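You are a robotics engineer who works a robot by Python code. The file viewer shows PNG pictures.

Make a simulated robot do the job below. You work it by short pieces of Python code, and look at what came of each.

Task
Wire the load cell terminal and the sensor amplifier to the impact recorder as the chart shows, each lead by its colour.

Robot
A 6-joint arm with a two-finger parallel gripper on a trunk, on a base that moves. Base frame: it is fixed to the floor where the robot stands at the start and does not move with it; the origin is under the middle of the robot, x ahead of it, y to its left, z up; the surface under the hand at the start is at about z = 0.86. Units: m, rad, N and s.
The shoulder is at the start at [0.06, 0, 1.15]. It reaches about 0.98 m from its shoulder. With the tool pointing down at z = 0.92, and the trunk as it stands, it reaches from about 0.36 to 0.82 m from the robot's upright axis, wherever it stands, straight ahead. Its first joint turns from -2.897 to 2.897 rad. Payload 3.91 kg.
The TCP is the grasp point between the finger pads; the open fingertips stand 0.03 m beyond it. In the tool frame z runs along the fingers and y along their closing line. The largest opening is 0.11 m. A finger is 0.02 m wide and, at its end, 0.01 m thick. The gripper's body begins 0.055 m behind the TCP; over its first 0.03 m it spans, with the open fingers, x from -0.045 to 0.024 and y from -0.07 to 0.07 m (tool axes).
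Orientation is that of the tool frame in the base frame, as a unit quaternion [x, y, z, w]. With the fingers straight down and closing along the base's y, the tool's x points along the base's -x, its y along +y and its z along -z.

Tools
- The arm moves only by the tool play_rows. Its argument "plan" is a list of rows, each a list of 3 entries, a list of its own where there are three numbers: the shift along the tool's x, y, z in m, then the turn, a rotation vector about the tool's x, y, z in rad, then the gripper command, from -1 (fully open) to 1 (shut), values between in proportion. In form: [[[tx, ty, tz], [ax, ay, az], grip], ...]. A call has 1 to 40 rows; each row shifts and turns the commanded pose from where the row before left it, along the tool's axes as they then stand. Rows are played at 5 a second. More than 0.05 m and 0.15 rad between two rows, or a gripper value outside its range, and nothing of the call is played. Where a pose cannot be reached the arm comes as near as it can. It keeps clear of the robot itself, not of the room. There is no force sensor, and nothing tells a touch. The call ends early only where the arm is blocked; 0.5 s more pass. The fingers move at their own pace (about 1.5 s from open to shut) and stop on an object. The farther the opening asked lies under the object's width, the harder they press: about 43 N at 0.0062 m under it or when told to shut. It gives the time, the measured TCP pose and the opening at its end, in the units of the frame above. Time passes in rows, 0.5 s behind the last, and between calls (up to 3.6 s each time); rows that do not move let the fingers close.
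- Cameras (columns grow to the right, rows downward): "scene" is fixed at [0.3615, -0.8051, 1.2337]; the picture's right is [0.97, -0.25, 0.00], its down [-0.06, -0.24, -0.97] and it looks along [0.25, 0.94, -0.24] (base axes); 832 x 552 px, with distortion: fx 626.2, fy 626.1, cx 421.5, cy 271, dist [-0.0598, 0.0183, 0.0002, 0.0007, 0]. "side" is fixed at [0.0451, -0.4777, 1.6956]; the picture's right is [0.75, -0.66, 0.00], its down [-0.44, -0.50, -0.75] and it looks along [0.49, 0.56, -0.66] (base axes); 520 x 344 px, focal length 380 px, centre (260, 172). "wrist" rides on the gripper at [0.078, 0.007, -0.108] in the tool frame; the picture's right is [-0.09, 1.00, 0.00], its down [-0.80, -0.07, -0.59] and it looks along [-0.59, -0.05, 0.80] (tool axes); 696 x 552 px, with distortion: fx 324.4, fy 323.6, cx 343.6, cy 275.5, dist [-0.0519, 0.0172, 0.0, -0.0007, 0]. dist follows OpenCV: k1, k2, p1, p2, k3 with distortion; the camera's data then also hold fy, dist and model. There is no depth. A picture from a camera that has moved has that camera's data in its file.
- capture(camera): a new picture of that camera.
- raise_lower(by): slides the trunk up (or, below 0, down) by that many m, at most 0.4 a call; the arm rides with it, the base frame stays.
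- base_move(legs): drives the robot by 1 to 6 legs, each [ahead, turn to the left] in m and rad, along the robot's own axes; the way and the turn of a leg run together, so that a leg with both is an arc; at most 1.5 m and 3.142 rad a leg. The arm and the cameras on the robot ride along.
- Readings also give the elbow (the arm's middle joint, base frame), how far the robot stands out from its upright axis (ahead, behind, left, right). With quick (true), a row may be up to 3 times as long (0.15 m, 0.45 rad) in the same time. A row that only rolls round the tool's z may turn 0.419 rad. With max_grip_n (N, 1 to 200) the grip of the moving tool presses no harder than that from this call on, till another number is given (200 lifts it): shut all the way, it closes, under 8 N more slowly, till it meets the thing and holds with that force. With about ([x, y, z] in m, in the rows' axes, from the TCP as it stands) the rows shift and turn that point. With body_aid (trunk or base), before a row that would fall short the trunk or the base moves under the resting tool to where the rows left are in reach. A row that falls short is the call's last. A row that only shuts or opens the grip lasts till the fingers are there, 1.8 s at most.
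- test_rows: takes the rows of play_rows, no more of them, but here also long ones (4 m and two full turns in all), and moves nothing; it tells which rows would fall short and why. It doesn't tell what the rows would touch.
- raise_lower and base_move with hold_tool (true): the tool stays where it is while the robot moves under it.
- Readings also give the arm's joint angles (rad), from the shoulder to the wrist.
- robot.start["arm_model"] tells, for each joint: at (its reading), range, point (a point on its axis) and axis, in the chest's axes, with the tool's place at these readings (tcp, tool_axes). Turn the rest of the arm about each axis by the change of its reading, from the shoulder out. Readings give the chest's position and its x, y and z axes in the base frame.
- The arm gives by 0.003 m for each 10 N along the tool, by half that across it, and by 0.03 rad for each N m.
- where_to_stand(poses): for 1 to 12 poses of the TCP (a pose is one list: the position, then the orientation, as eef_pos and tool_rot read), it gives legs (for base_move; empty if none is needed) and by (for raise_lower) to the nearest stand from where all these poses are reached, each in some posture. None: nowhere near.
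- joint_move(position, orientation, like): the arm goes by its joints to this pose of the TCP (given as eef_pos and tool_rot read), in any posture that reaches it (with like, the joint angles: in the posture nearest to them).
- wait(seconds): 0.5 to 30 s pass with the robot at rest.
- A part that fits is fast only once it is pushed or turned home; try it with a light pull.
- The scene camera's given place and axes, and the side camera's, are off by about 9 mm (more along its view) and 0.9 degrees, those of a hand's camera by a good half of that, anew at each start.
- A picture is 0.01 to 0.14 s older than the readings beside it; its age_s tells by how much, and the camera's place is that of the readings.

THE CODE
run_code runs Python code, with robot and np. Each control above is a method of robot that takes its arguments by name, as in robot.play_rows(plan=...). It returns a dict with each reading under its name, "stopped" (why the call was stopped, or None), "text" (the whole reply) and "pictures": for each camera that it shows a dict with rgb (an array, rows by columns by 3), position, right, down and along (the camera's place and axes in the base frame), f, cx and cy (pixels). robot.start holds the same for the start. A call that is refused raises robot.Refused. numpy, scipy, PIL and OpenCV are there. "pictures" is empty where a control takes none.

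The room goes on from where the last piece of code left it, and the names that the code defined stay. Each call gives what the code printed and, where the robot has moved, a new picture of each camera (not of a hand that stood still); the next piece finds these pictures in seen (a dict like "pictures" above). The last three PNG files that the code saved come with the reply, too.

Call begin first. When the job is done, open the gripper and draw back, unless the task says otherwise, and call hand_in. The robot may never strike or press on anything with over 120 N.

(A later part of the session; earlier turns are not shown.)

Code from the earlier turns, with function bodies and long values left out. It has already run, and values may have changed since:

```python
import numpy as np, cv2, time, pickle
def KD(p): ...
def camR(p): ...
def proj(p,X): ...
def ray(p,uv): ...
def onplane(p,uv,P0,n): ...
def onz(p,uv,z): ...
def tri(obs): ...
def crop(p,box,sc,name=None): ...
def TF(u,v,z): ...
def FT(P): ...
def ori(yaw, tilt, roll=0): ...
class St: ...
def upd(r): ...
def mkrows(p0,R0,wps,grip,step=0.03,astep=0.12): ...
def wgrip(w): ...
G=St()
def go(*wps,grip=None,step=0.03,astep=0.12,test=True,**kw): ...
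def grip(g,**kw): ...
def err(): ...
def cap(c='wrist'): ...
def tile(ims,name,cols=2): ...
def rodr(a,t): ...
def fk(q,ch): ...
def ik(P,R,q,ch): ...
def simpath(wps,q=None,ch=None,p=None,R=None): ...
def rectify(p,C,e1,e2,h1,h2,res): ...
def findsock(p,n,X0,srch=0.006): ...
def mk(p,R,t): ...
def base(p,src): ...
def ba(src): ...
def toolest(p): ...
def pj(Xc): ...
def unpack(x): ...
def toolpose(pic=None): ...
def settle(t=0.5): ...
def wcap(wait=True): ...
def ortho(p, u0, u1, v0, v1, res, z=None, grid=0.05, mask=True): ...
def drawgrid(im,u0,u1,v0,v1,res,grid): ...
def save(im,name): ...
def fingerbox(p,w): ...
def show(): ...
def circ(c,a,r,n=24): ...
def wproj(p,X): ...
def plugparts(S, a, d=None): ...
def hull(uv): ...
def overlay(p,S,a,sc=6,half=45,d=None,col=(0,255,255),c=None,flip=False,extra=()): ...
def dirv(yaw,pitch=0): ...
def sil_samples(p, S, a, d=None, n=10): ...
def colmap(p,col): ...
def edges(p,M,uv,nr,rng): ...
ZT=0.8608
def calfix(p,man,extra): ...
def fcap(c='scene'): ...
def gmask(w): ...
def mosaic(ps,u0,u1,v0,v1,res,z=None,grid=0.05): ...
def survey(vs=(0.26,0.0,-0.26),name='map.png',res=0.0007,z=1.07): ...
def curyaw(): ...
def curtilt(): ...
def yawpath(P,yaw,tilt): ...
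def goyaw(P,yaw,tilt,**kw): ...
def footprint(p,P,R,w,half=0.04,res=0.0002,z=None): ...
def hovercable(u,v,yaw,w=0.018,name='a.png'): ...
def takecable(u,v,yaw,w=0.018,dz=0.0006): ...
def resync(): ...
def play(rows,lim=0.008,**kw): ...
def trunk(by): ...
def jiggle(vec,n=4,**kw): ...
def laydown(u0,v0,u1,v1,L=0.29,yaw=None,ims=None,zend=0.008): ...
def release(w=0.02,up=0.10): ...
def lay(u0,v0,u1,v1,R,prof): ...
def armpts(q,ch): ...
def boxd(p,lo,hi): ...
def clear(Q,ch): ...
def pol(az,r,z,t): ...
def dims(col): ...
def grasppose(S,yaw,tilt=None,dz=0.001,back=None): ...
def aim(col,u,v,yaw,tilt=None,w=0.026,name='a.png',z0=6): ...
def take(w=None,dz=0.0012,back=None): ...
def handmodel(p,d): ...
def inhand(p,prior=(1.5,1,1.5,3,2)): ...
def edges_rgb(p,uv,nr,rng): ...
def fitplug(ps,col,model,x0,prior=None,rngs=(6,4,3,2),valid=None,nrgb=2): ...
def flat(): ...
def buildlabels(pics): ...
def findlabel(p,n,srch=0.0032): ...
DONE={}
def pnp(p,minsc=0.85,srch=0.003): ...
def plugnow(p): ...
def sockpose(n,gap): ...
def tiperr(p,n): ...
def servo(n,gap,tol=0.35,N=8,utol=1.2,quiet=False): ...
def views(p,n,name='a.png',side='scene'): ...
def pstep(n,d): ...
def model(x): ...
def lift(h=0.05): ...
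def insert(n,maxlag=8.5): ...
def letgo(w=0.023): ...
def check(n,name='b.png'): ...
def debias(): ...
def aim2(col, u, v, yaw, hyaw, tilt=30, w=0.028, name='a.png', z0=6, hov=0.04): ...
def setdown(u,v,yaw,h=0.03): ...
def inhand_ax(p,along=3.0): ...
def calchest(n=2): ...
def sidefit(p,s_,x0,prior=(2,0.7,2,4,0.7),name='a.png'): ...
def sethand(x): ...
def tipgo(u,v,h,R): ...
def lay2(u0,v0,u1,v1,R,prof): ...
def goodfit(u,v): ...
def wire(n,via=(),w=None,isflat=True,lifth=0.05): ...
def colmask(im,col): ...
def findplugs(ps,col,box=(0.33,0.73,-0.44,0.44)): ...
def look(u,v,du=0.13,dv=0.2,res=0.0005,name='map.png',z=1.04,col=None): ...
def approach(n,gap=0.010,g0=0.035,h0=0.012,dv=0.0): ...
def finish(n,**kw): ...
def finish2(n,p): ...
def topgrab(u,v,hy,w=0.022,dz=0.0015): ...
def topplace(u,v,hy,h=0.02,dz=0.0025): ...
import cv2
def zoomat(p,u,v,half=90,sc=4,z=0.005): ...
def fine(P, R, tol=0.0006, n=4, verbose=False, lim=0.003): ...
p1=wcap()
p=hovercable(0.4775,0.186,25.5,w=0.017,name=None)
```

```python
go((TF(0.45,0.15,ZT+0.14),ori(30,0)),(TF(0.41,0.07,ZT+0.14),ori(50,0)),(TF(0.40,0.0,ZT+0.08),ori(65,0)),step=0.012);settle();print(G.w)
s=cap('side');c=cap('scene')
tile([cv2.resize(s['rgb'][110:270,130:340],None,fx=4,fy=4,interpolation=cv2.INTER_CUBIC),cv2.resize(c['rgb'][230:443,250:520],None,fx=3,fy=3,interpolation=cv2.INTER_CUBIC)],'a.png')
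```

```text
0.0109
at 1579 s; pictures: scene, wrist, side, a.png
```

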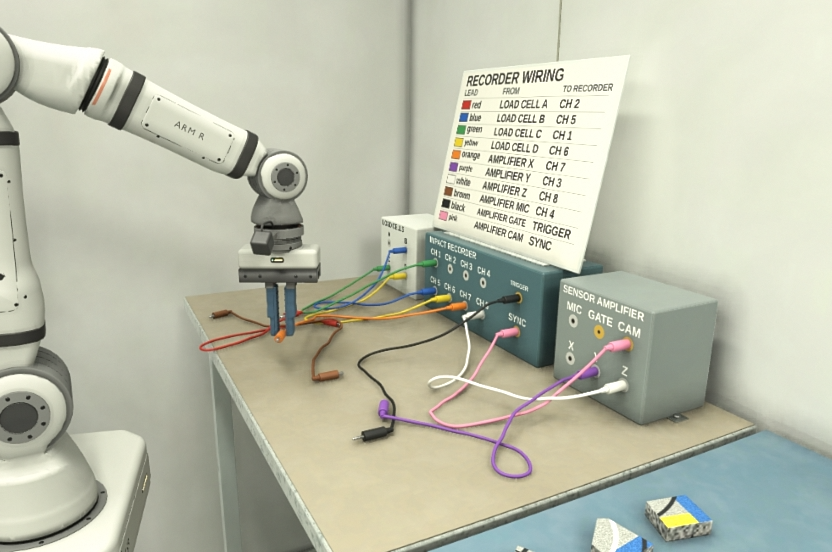

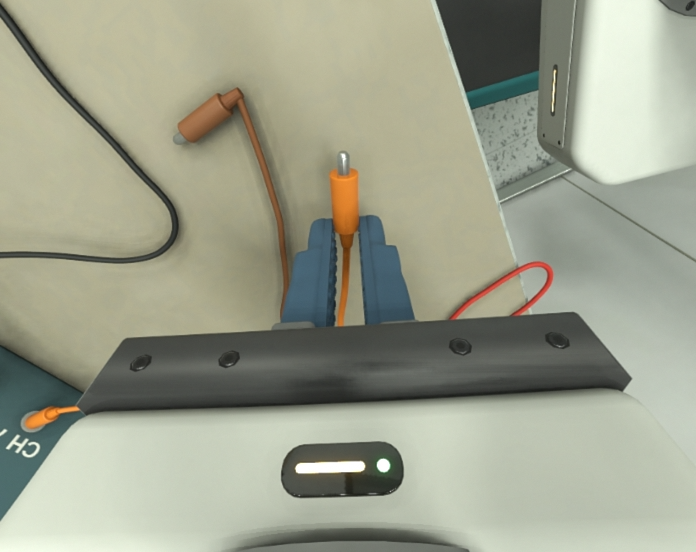

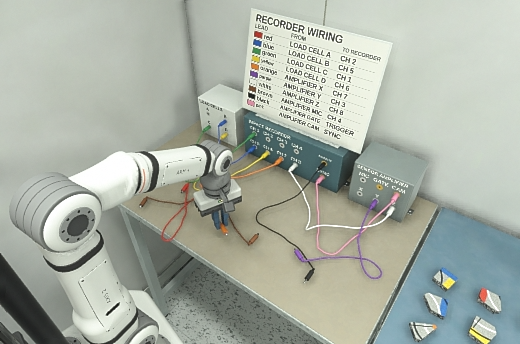

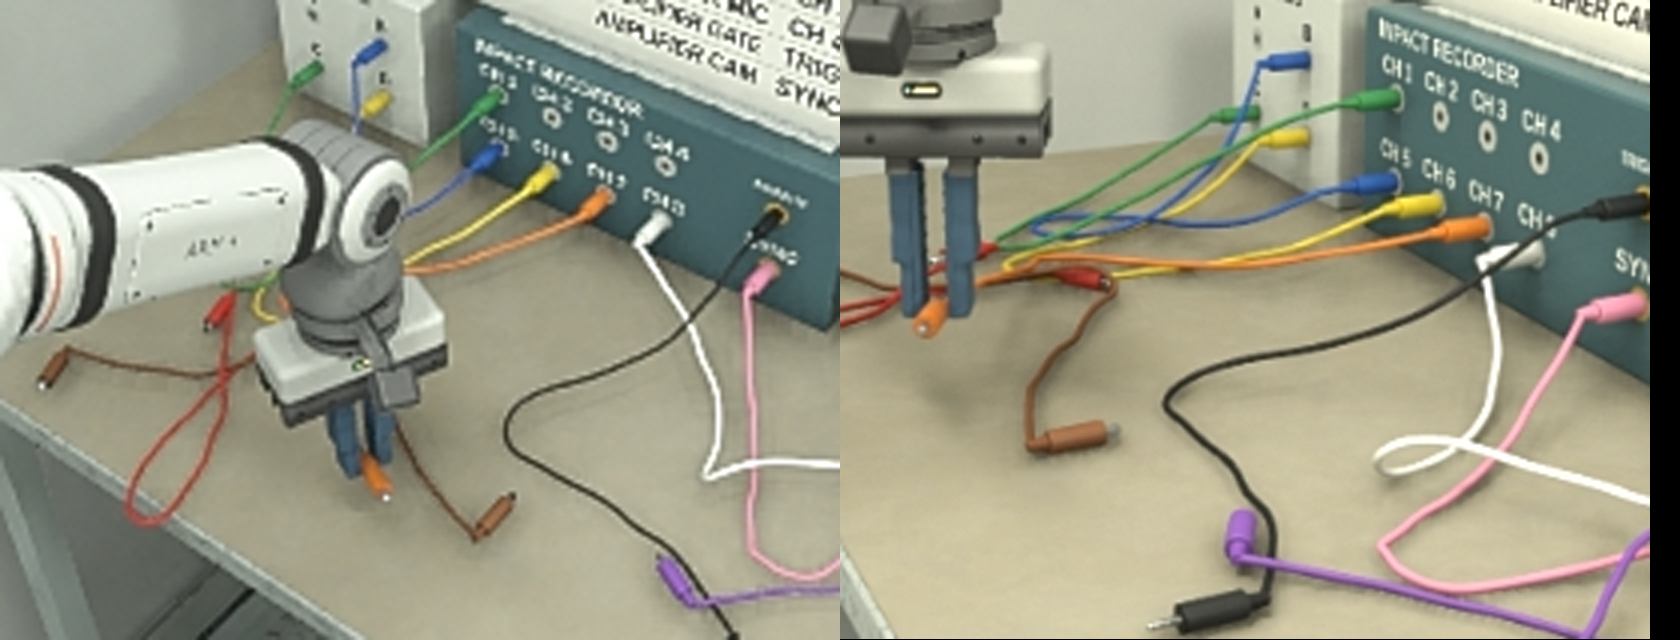

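```python
go((TF(0.395,0.005,ZT+0.045),ori(85,0)),(TF(0.395,0.005,ZT+0.0327),ori(85,0)),step=0.006);settle();release(0.02)
r=look(0.47,0.05,0.16,0.27,0.0005,col='orange')
```

```text
orange []
at 1589 s; pictures: scene, wrist, side, map.png
```

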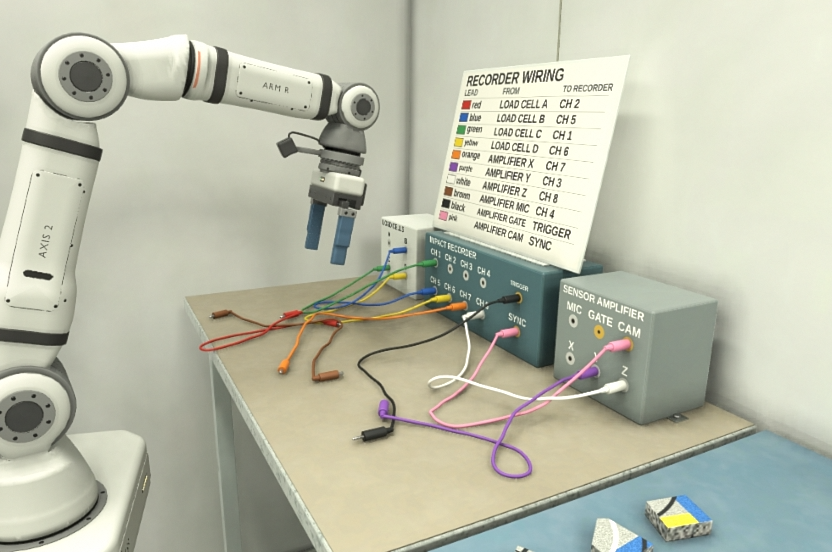

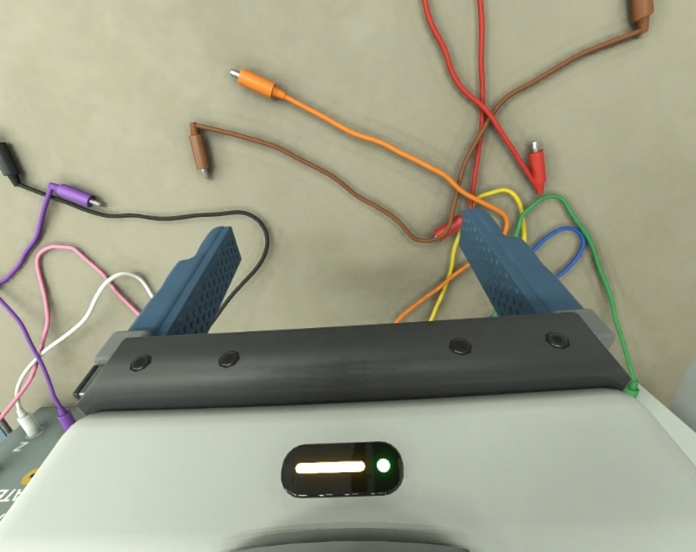

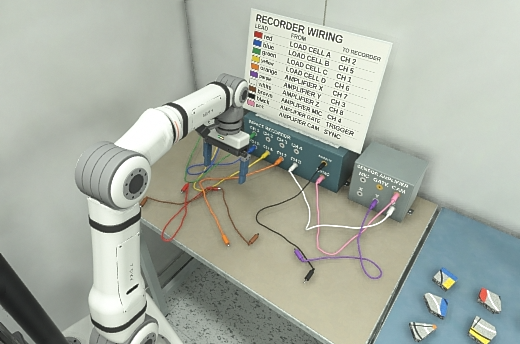

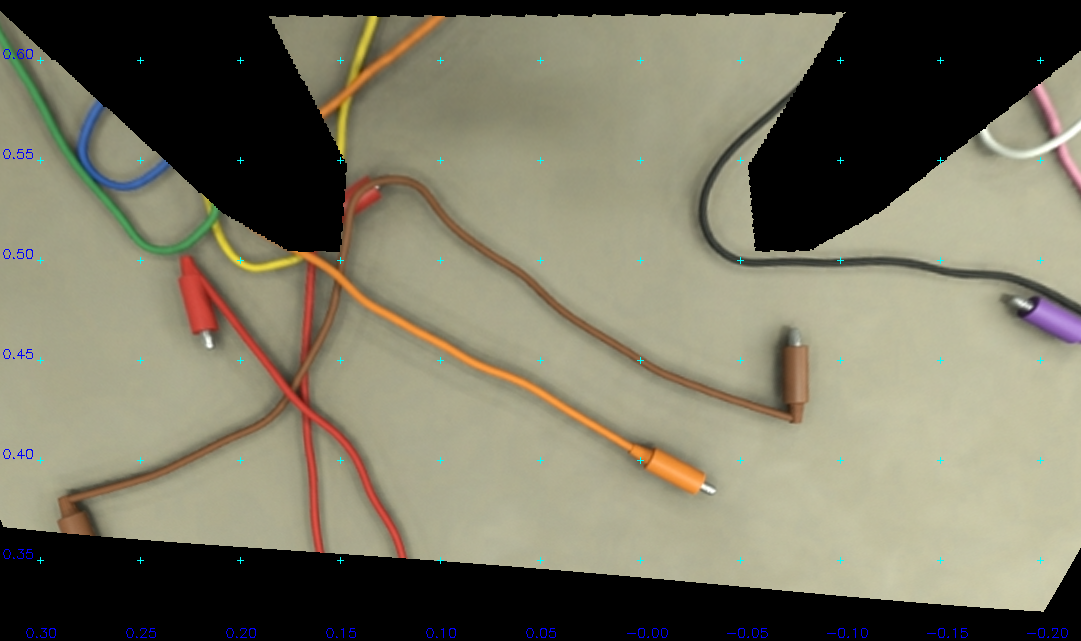

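```python
aim('orange',0.3885,-0.031,-115,w=0.026);goodfit(0.3885,-0.031)
```

```text
orange fit [ 388.9  -30.3    5.  -117.5    2.8] (0.21, 56, 80)
at 1596 s; pictures: scene, wrist, side, a.png
```

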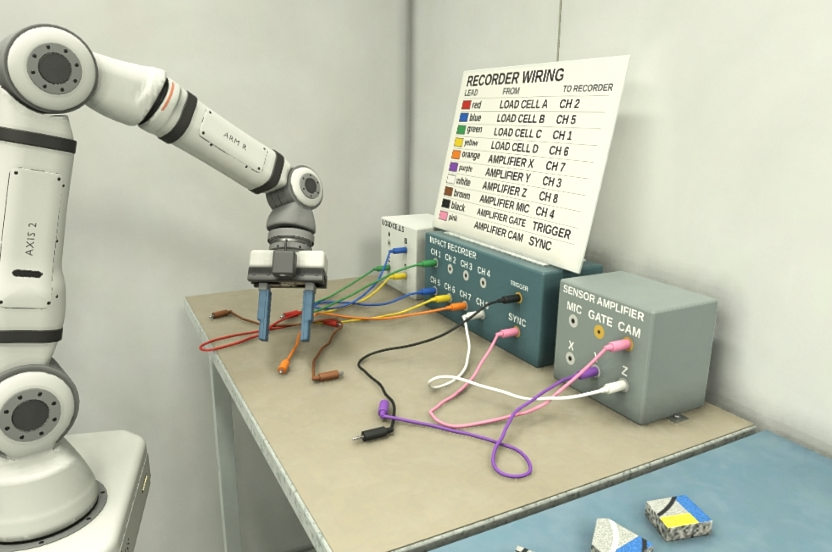

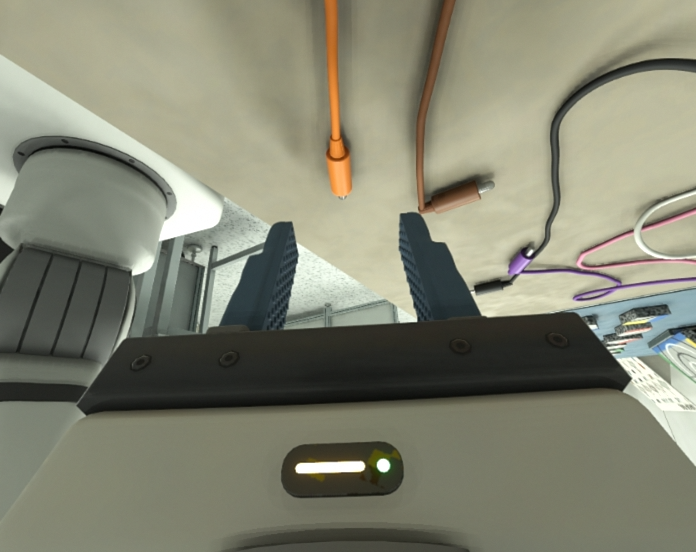

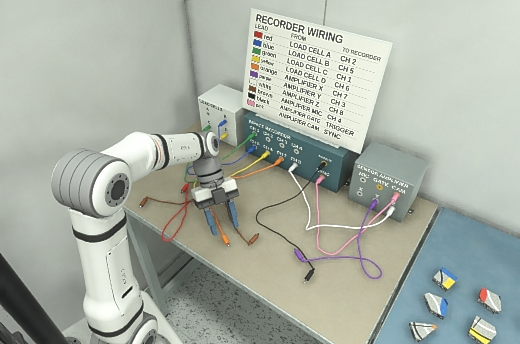

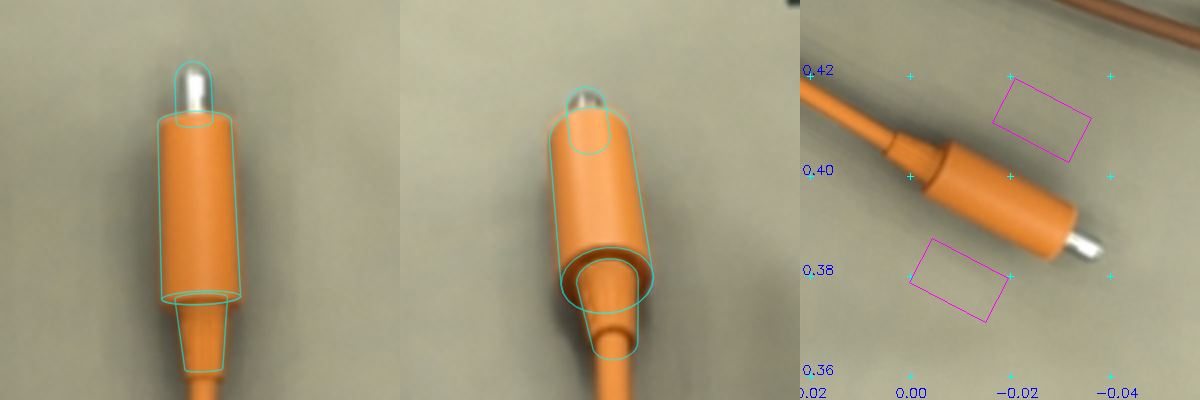

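```python
flat();take();assert 0.0095<G.w<0.0125
lift(0.05)
goyaw(TF(0.42,0.0,ZT+0.34),-100,30,step=0.018,astep=0.1);settle();c1=cap('scene')
goyaw(TF(0.46,-0.16,ZT+0.30),-50,30,step=0.015,astep=0.1);settle();c2=cap('scene')
goyaw(TF(0.55,-0.235,ZT+0.19),0,30,step=0.015,astep=0.1);settle();print(G.w)
tile([c1['rgb'][100:500,180:650],c2['rgb'][100:500,180:650]],'a.png')
```

```text
flat [ 389.2  -29.7    6.  -117.6] (0.34, 47, 80)
pos err [ 0.2 -0.1  0.3] width 0.0109 in hand [-12.3   0.   37.4] 29.9
in hand loose [-12.1   0.   37.6  28.7  -0.6] (0.25, 28, 40) tight [-12.1   0.2  37.5  29.8  -0.2] 0.0109
0.0109
at 1617 s; pictures: scene, wrist, side, a.png
```

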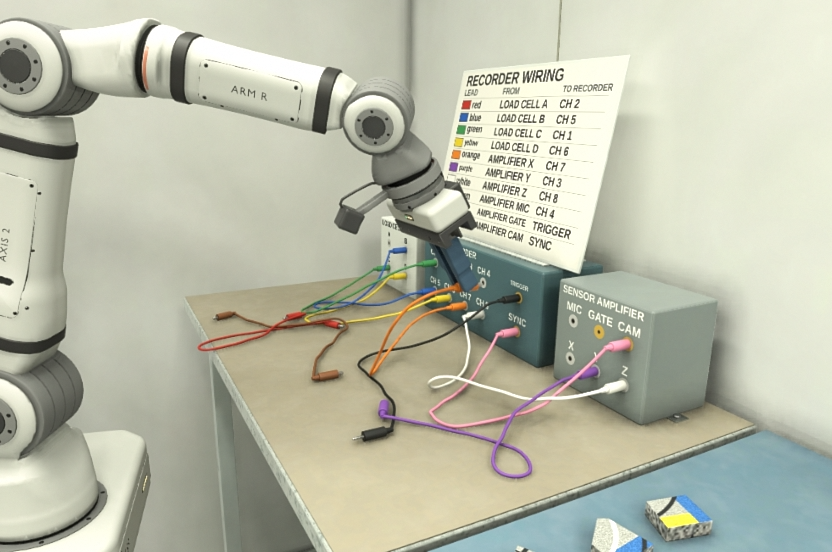

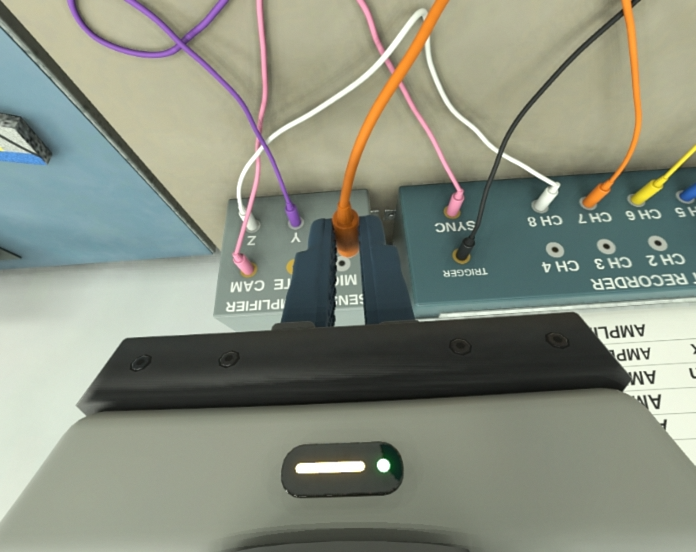

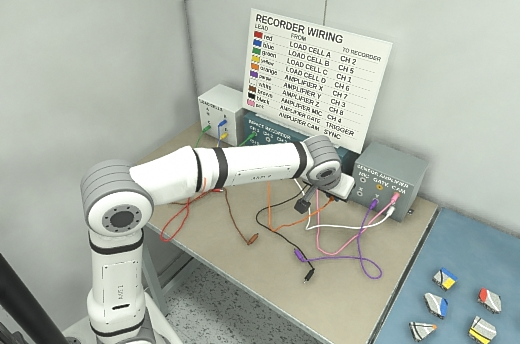

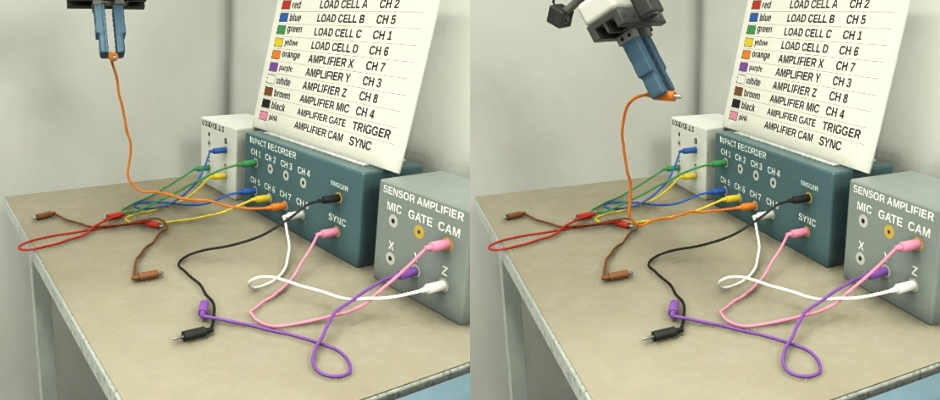

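```python
goyaw(TF(0.64,-0.245,0.99),0,30,step=0.015,astep=0.1)
finish('X')
```

```text
loose [-11.9   0.   37.3  28.6  -0.8] (0.18, 34, 40) change [ 0.2 -0.  -0.3 -0.1 -0.2] 0.0109
servo X it 1 tip [-9.11 -0.15 -0.49] axis deg [-0.1  0.3] marks 4 0.03
servo X it 7 tip [-1.34  0.23  0.19] axis deg [-0.   0.3] marks 4 0.04
lateral [-0.1  0.3] loose [ 0.5  0.  -0.2  0.1 -0.1]
depth/lag 1.5/0.1 3.1/1.5 4.8/2.8 5.9/3.3 6.6/4.0 7.1/5.1 10.5/3.1 10.8/4.3 10.9/5.8 11.0/-0.1 10.9/-2.0 10.9/3.0 10.9/-0.1 held True
check X orange [ 0.3 -0.   0.   1.3 -0.1] (0.11, 34, 40) 4
at 1646 s; pictures: scene, wrist, side, b.png
```

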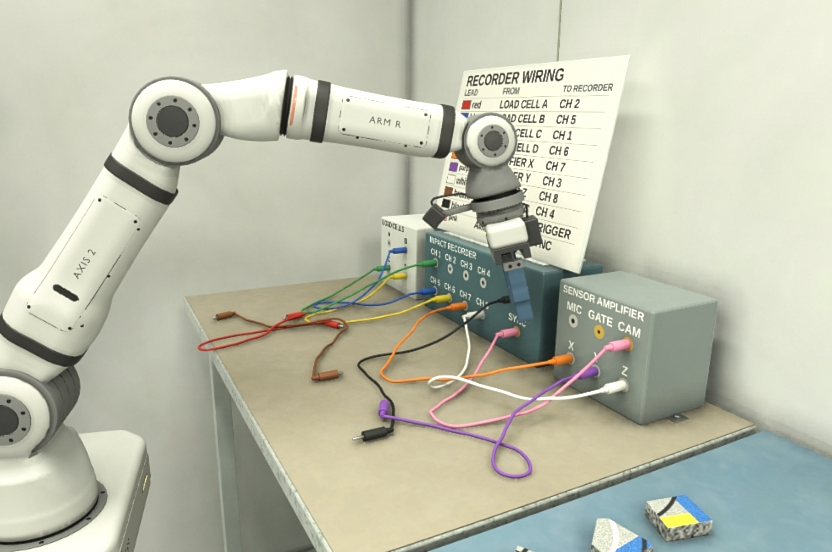

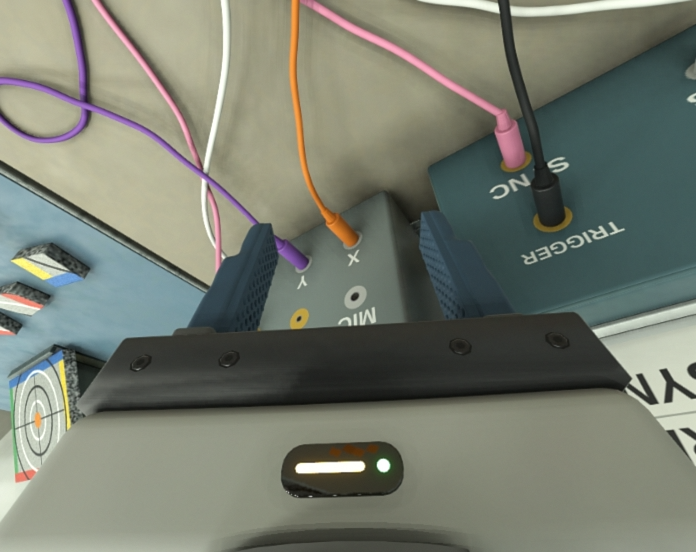

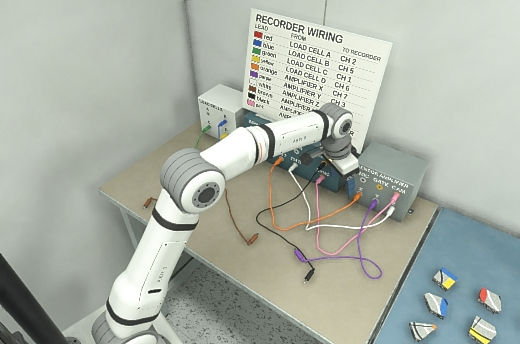

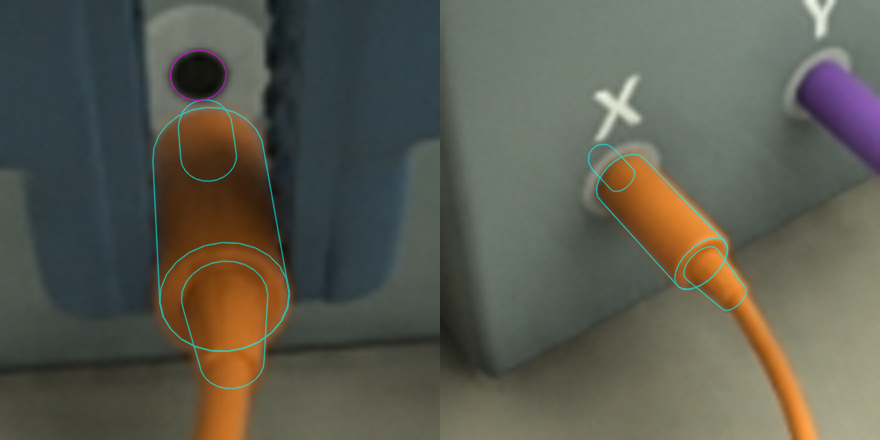

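```python
go((TF(0.56,-0.22,1.05),G.cR))
r=look(0.48,-0.22,0.16,0.22,0.0004,col='purple')
print(findplugs([G.lk],'black'))
```

```text
purple [(0.476, -0.1937, 61.6, 1377.0)]
[]
at 1649 s; pictures: scene, wrist, side, map.png
```

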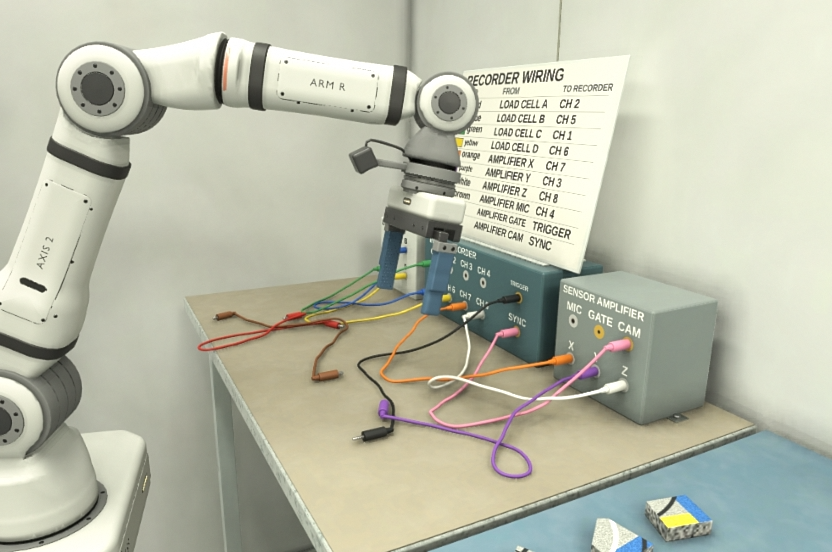

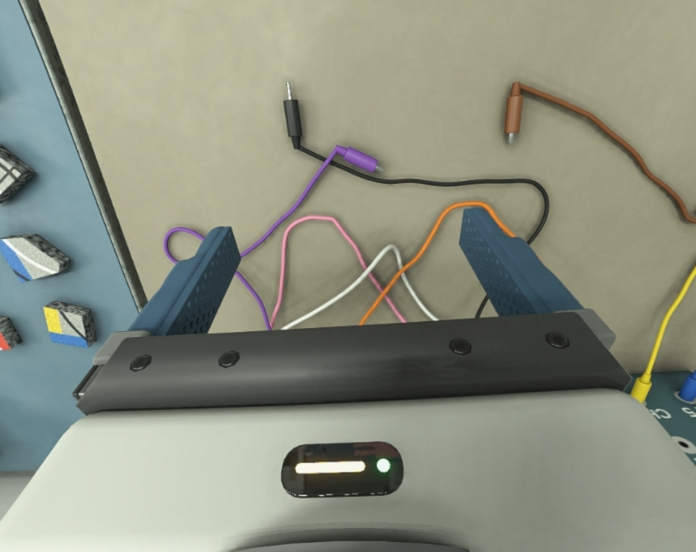

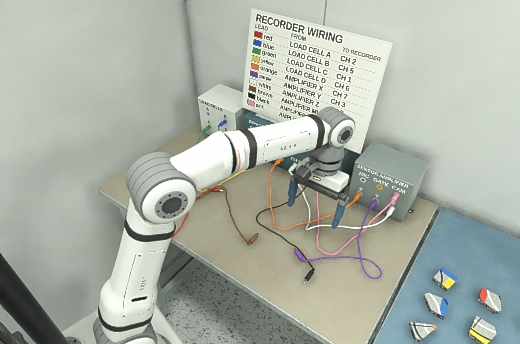

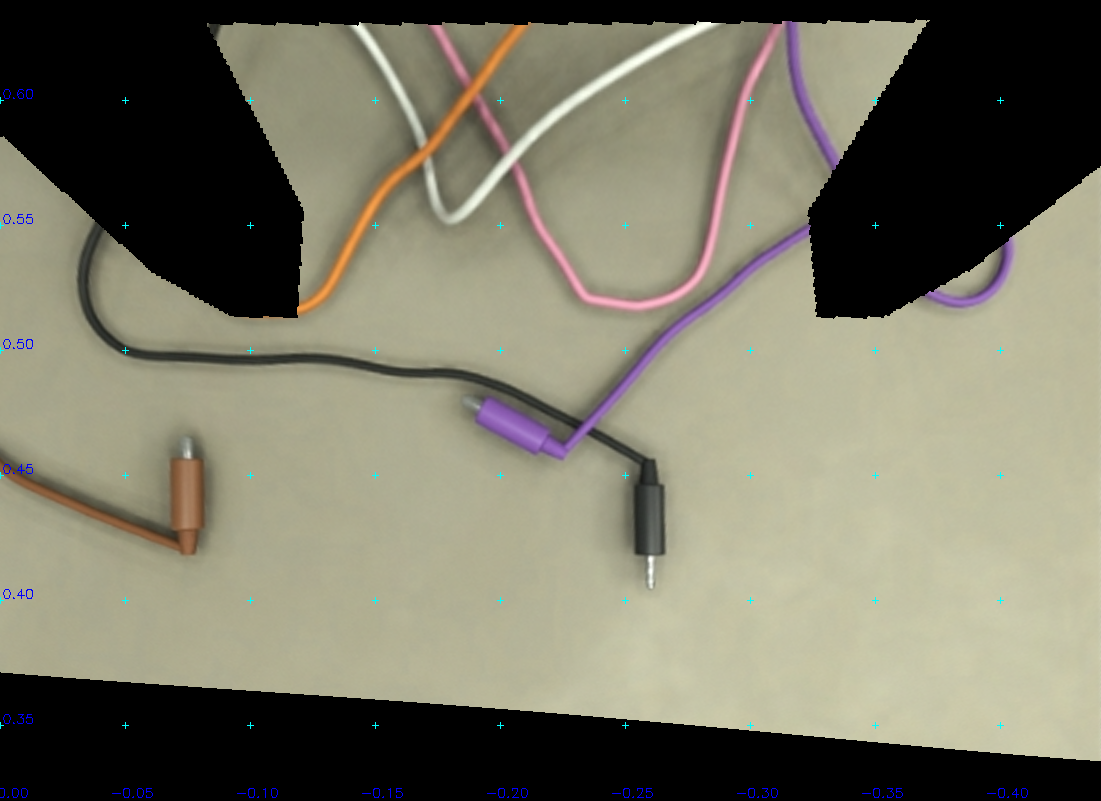

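```python
p=hovercable(0.489,-0.252,138,w=0.014)
```

```text
at 1655 s; pictures: scene, wrist, side, a.png
```

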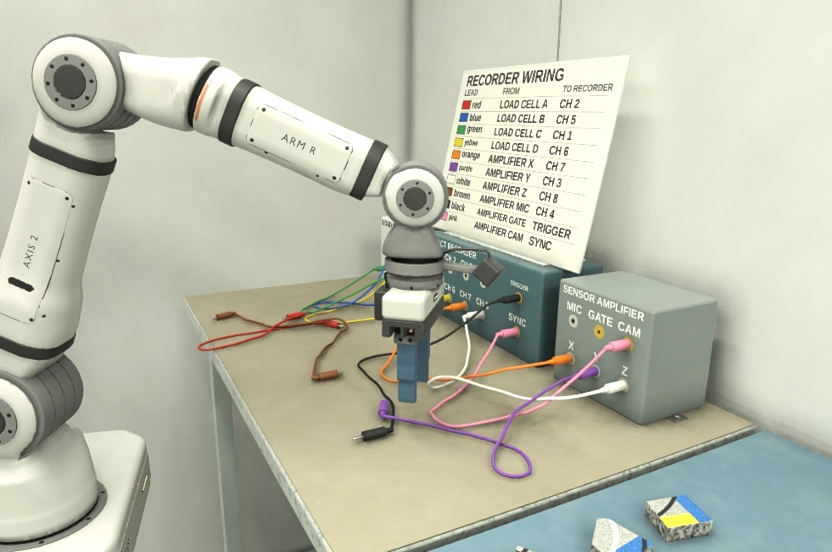

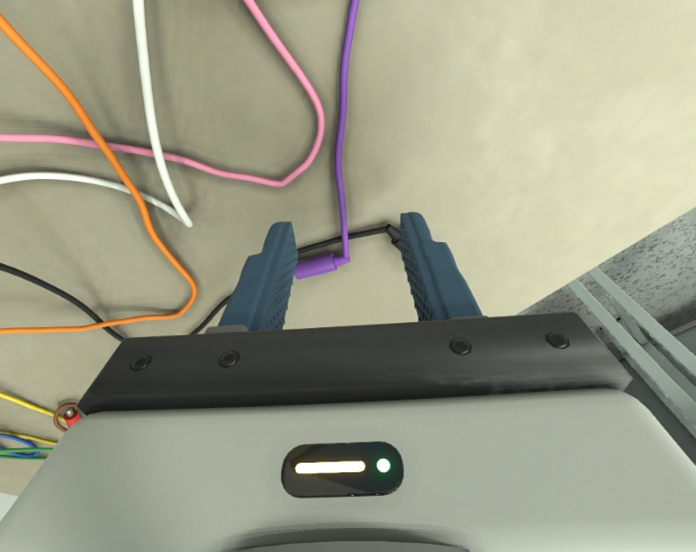

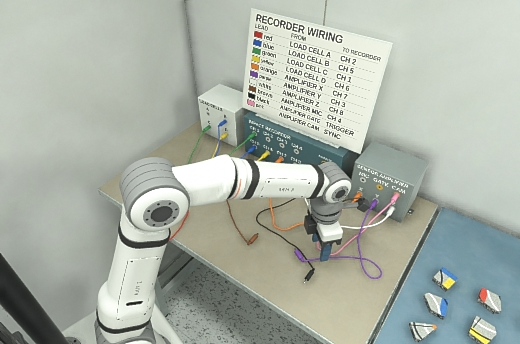

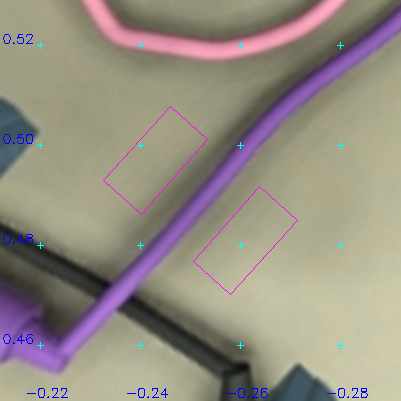

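```python
def landplug(u,v,R,pyaw,hs=((0.05,0.09),(0.04,0.068),(0.015,0.055),(0.0,0.036))):
    d=np.array([np.cos(np.radians(pyaw)),np.sin(np.radians(pyaw))])
    go(*[(TF(u+d[0]*s,v+d[1]*s,ZT+h),R) for s,h in hs],step=0.007);settle()
takecable(0.489,-0.252,138,w=0.014,dz=0.0008)
assert 0.0018<G.w<0.0035
go((G.cp+[0,0,0.075],G.cR),step=0.01)
R=ori(110,0);go((TF(0.455,-0.17,ZT+0.105),R),step=0.01)
landplug(0.42,-0.205,R,45);print(G.w)
```

```text
pos err [-0.5 -0.1 -0.2]
width 0.0021
0.0021
at 1671 s; pictures: scene, wrist, side
```

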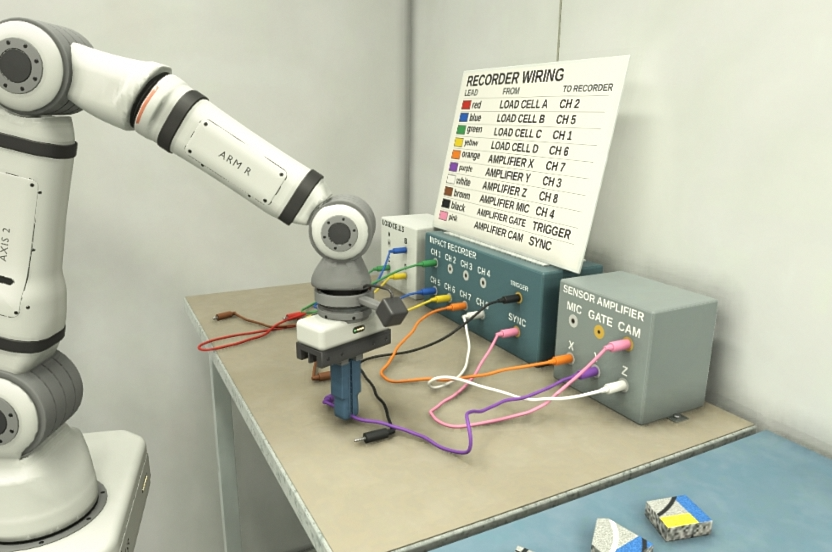

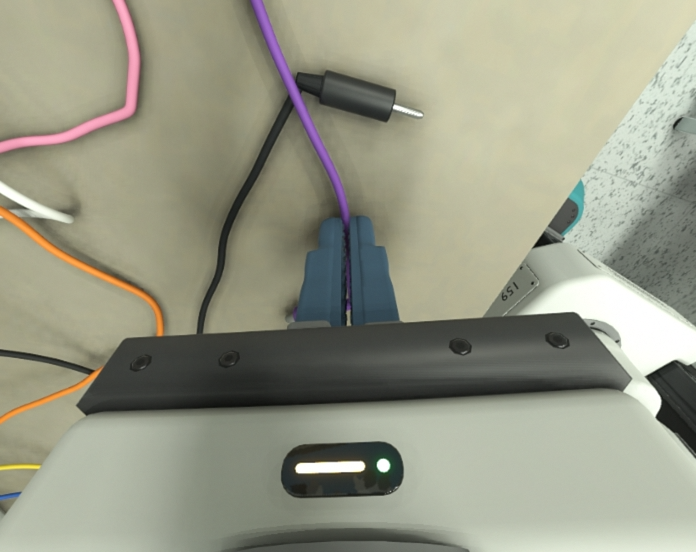

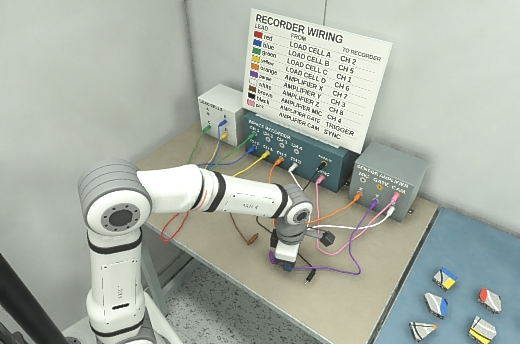

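```python
go((G.cp-[0,0,0.002],G.cR));grip(wgrip(0.008));settle(0.6);release(0.014)
r=look(0.46,-0.20,0.14,0.22,0.0004,col='purple')
```

```text
purple [(0.432, -0.1448, 41.5, 1369.0)]
at 1681 s; pictures: scene, wrist, side, map.png
```

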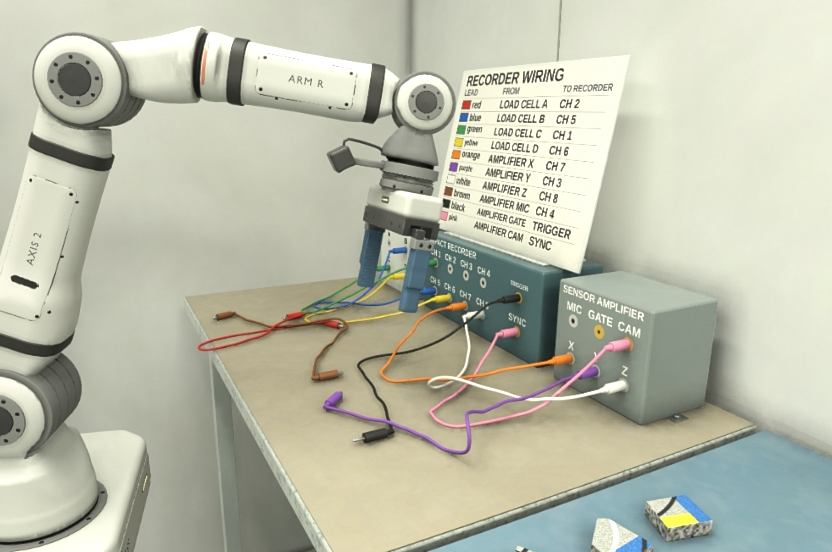

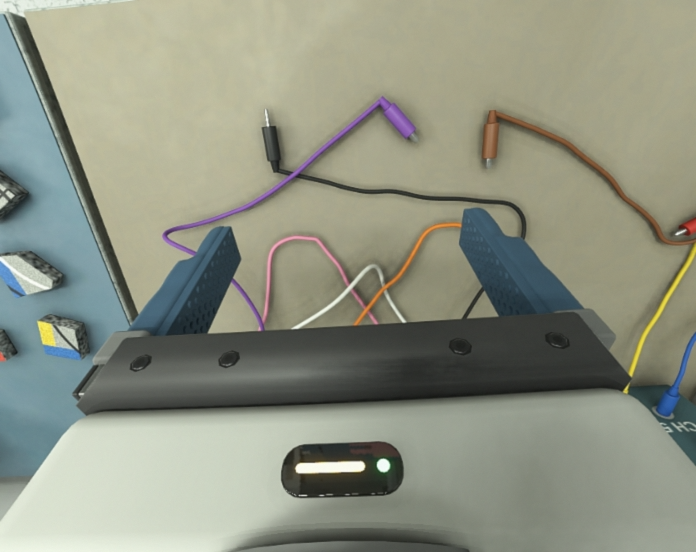

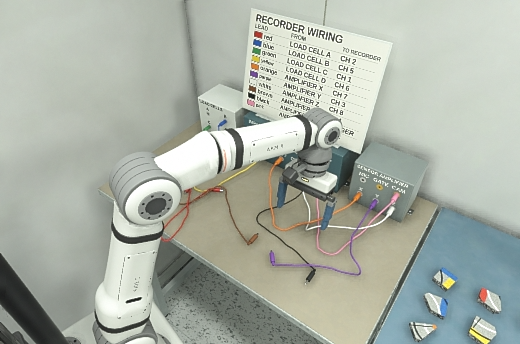

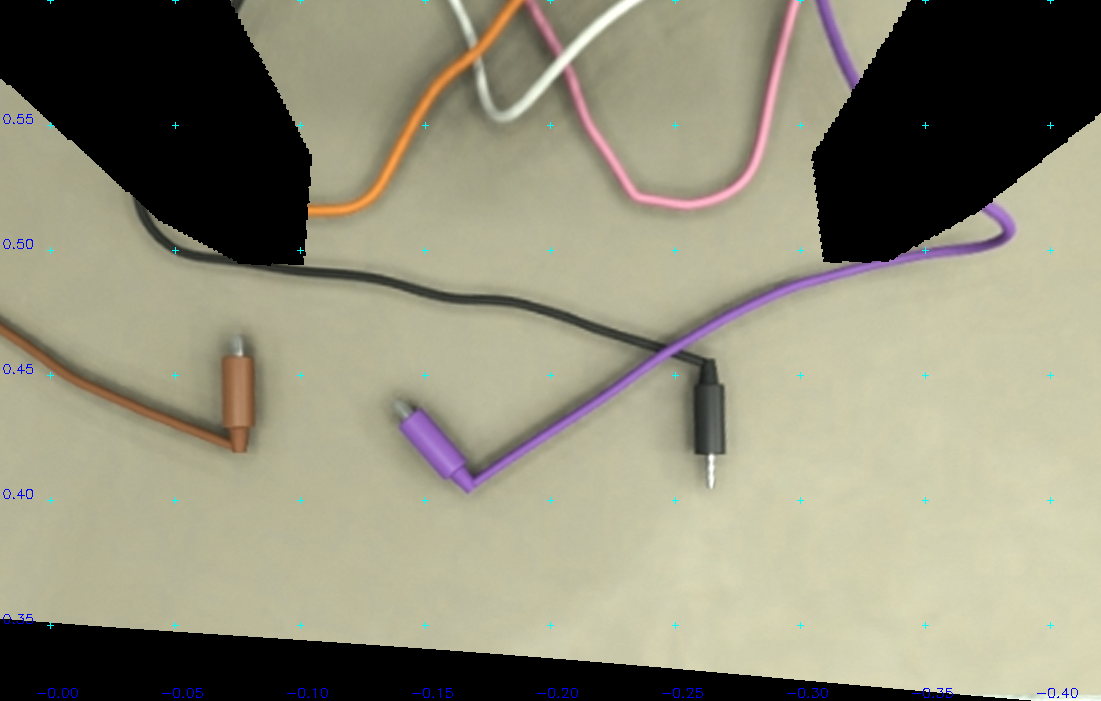

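```python
aim('purple',0.432,-0.1448,41.5,w=0.024);goodfit(0.432,-0.1448)
```

```text
purple fit [ 432.  -144.4    6.    41.1    5.2] (0.26, 47, 80)
at 1685 s; pictures: scene, wrist, side, a.png
```

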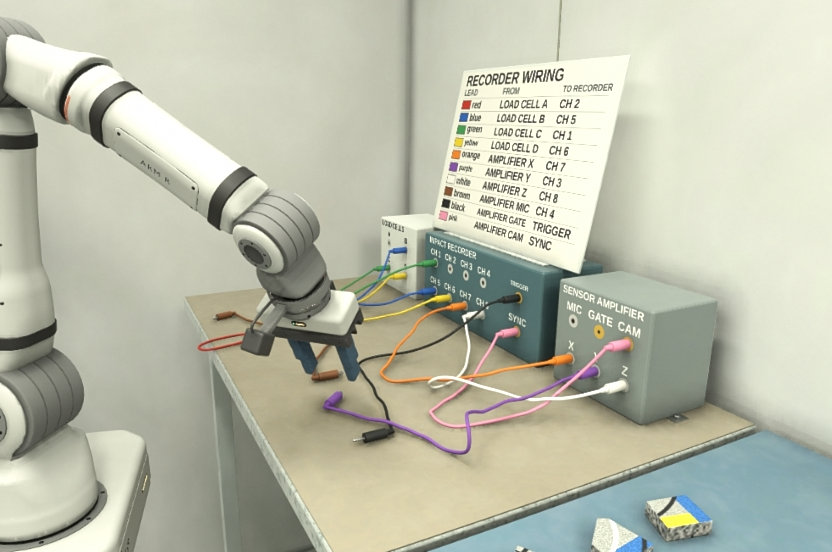

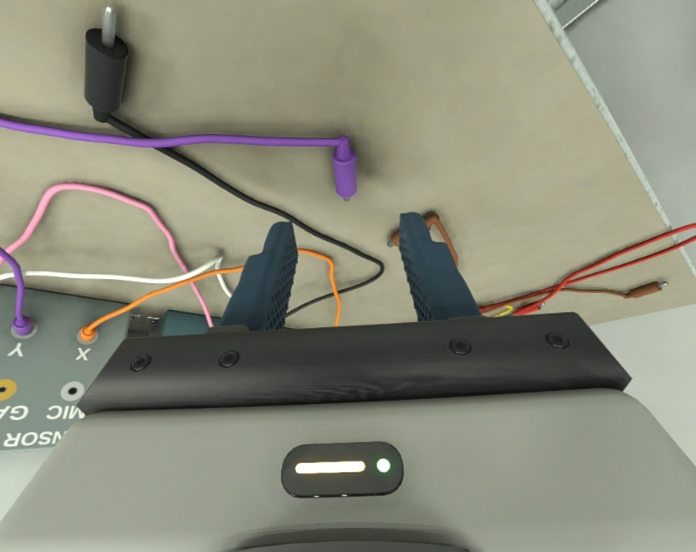

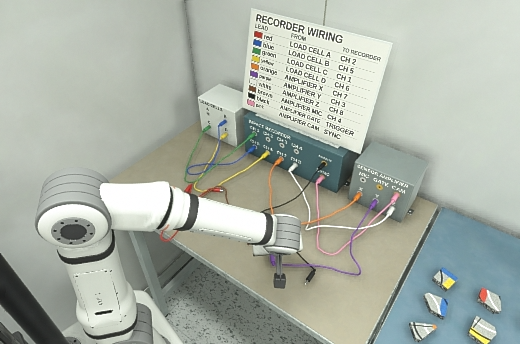

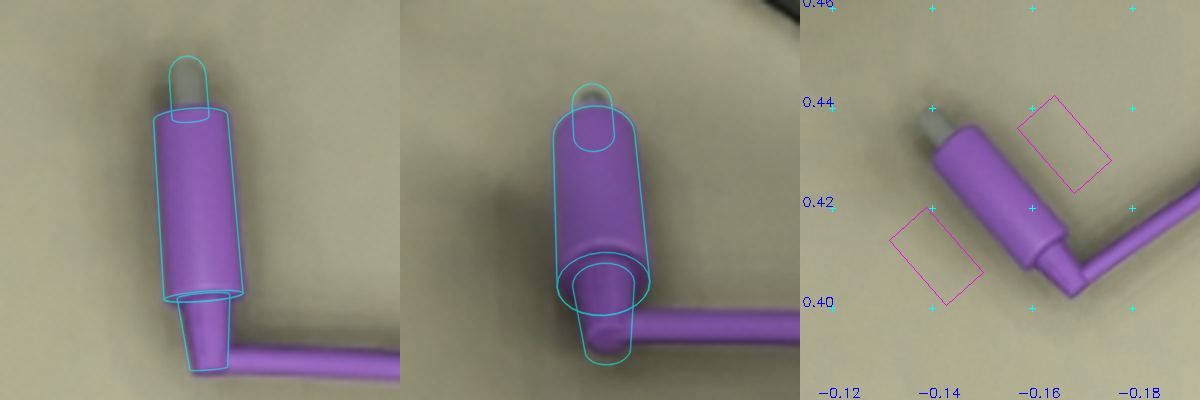

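```python
flat();take();assert 0.0095<G.w<0.0125
lift(0.05)
for u,v,z,y in [(0.45,-0.12,1.08,30),(0.50,0.02,1.10,10),(0.60,0.035,1.04,0)]: goyaw(TF(u,v,z),y,30,step=0.015,astep=0.1)
settle();print(G.w)
```

```text
flat [ 431.6 -144.7    6.    41.3] (0.24, 50, 80)
pos err [ 1.5 -0.2  0.7] width 0.011 in hand [-12.8   0.   36.8] 30.1
in hand loose [-12.9   0.1  36.9  29.4  -0.5] (0.18, 28, 40) tight [-12.8   0.1  36.9  30.1  -0.1] 0.011
0.011
at 1705 s; pictures: scene, wrist, side
```

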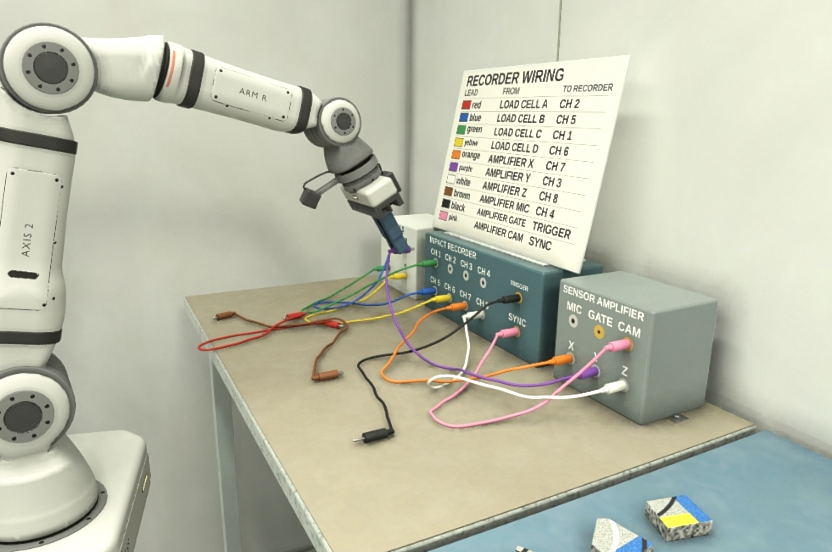

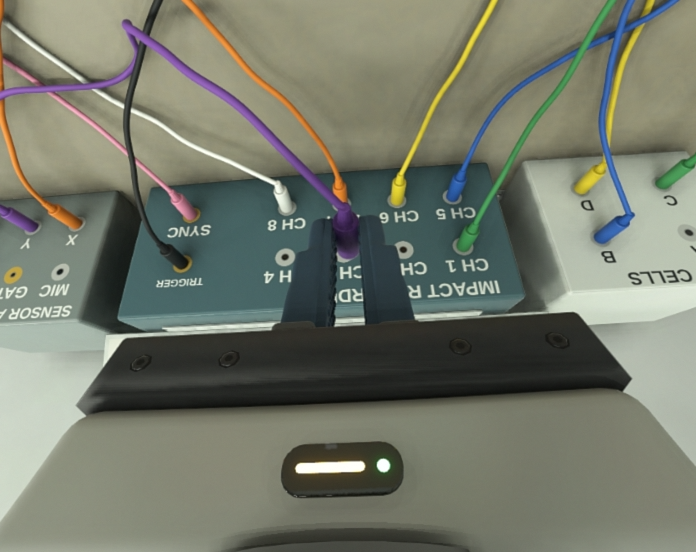

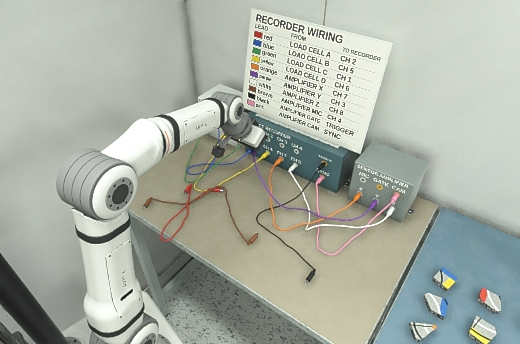

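```python
finish('CH3')
```

```text
loose [-12.7   0.2  36.8  29.9  -0.9] (0.24, 20, 40) change [ 0.1  0.1 -0.2  0.5 -0.4] 0.011
servo CH3 it 2 tip [-9.6  -0.03  0.16] axis deg [ 0.3 -0.1] marks 10 0.04
servo CH3 it 2 tip [-2.49 -0.28  0.17] axis deg [ 0.3 -0.1] marks 10 0.05
lateral [-0.1 -0.2] loose [ 0.  -0.2 -0.2  0.1 -0.5]
depth/lag 0.3/0.2 2.7/0.8 4.3/2.2 4.8/3.2 5.2/4.3 5.9/5.1 8.1/4.4 9.3/4.7 10.2/5.3 10.2/6.8 10.2/0.0 10.1/-1.9 10.2/3.1 10.2/-0.0 held True
check CH3 purple [-0.  -0.   0.   0.4 -0.2] (0.12, 34, 40) 8
at 1729 s; pictures: scene, wrist, side, b.png
```

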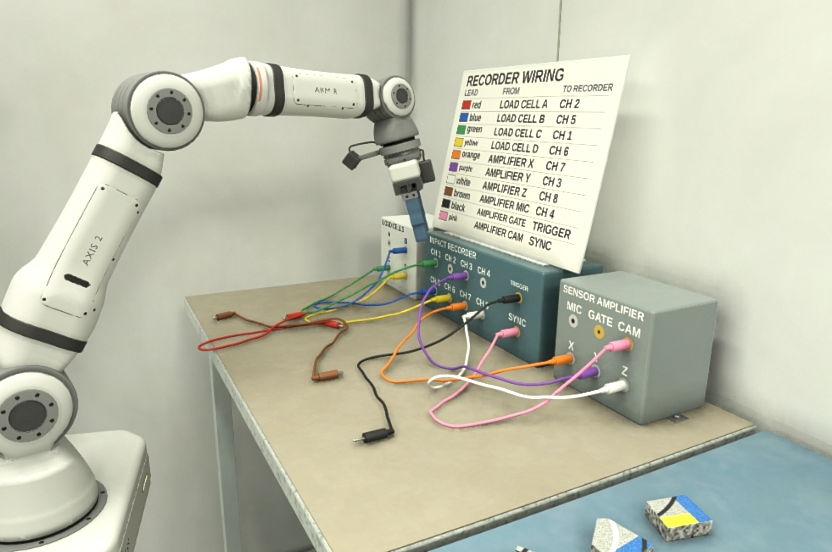

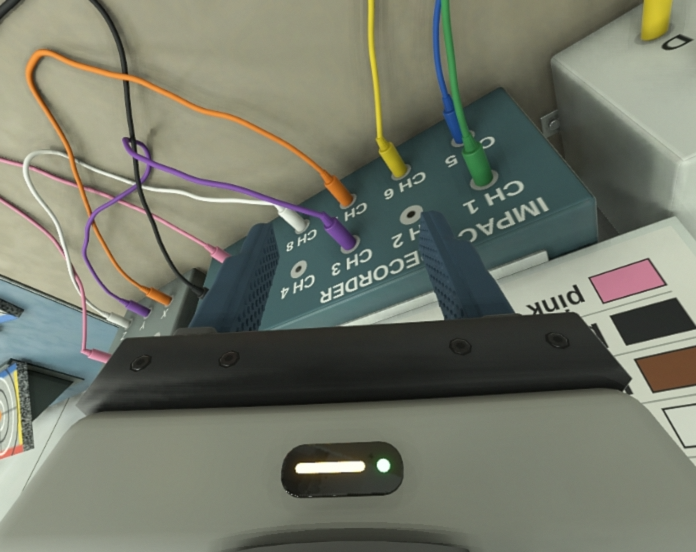

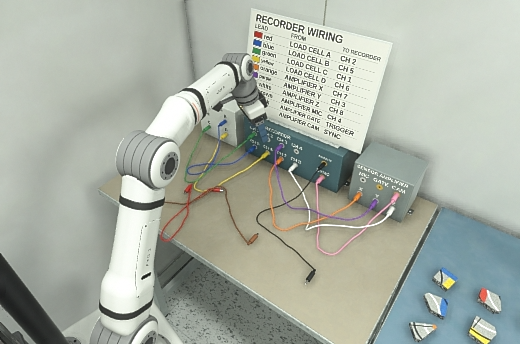

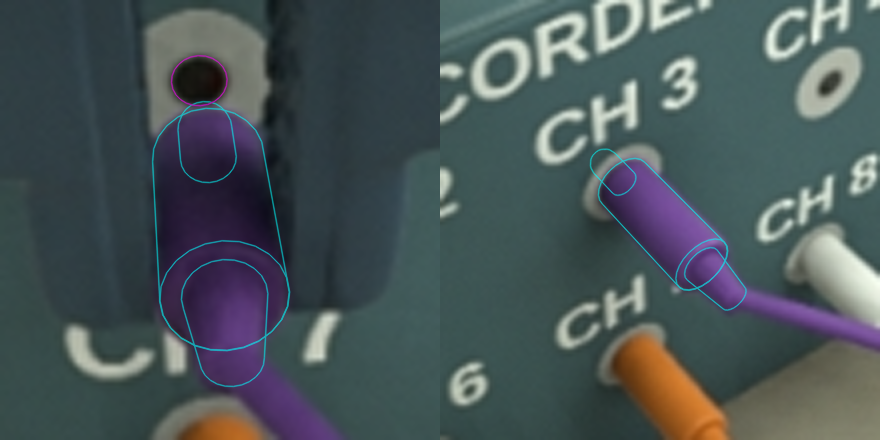

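```python
go((TF(0.56,-0.05,1.08),G.cR));goyaw(TF(0.45,-0.24,1.04),0,0)
p=hovercable(0.432,-0.265,0,w=0.022,name=None)
save(footprint(p,TF(0.432,-0.265,ZT+0.03),ori(0,0),0.022,z=ZT+0.006),'a.png')
```

```text
at 1735 s; pictures: scene, wrist, side, a.png
```

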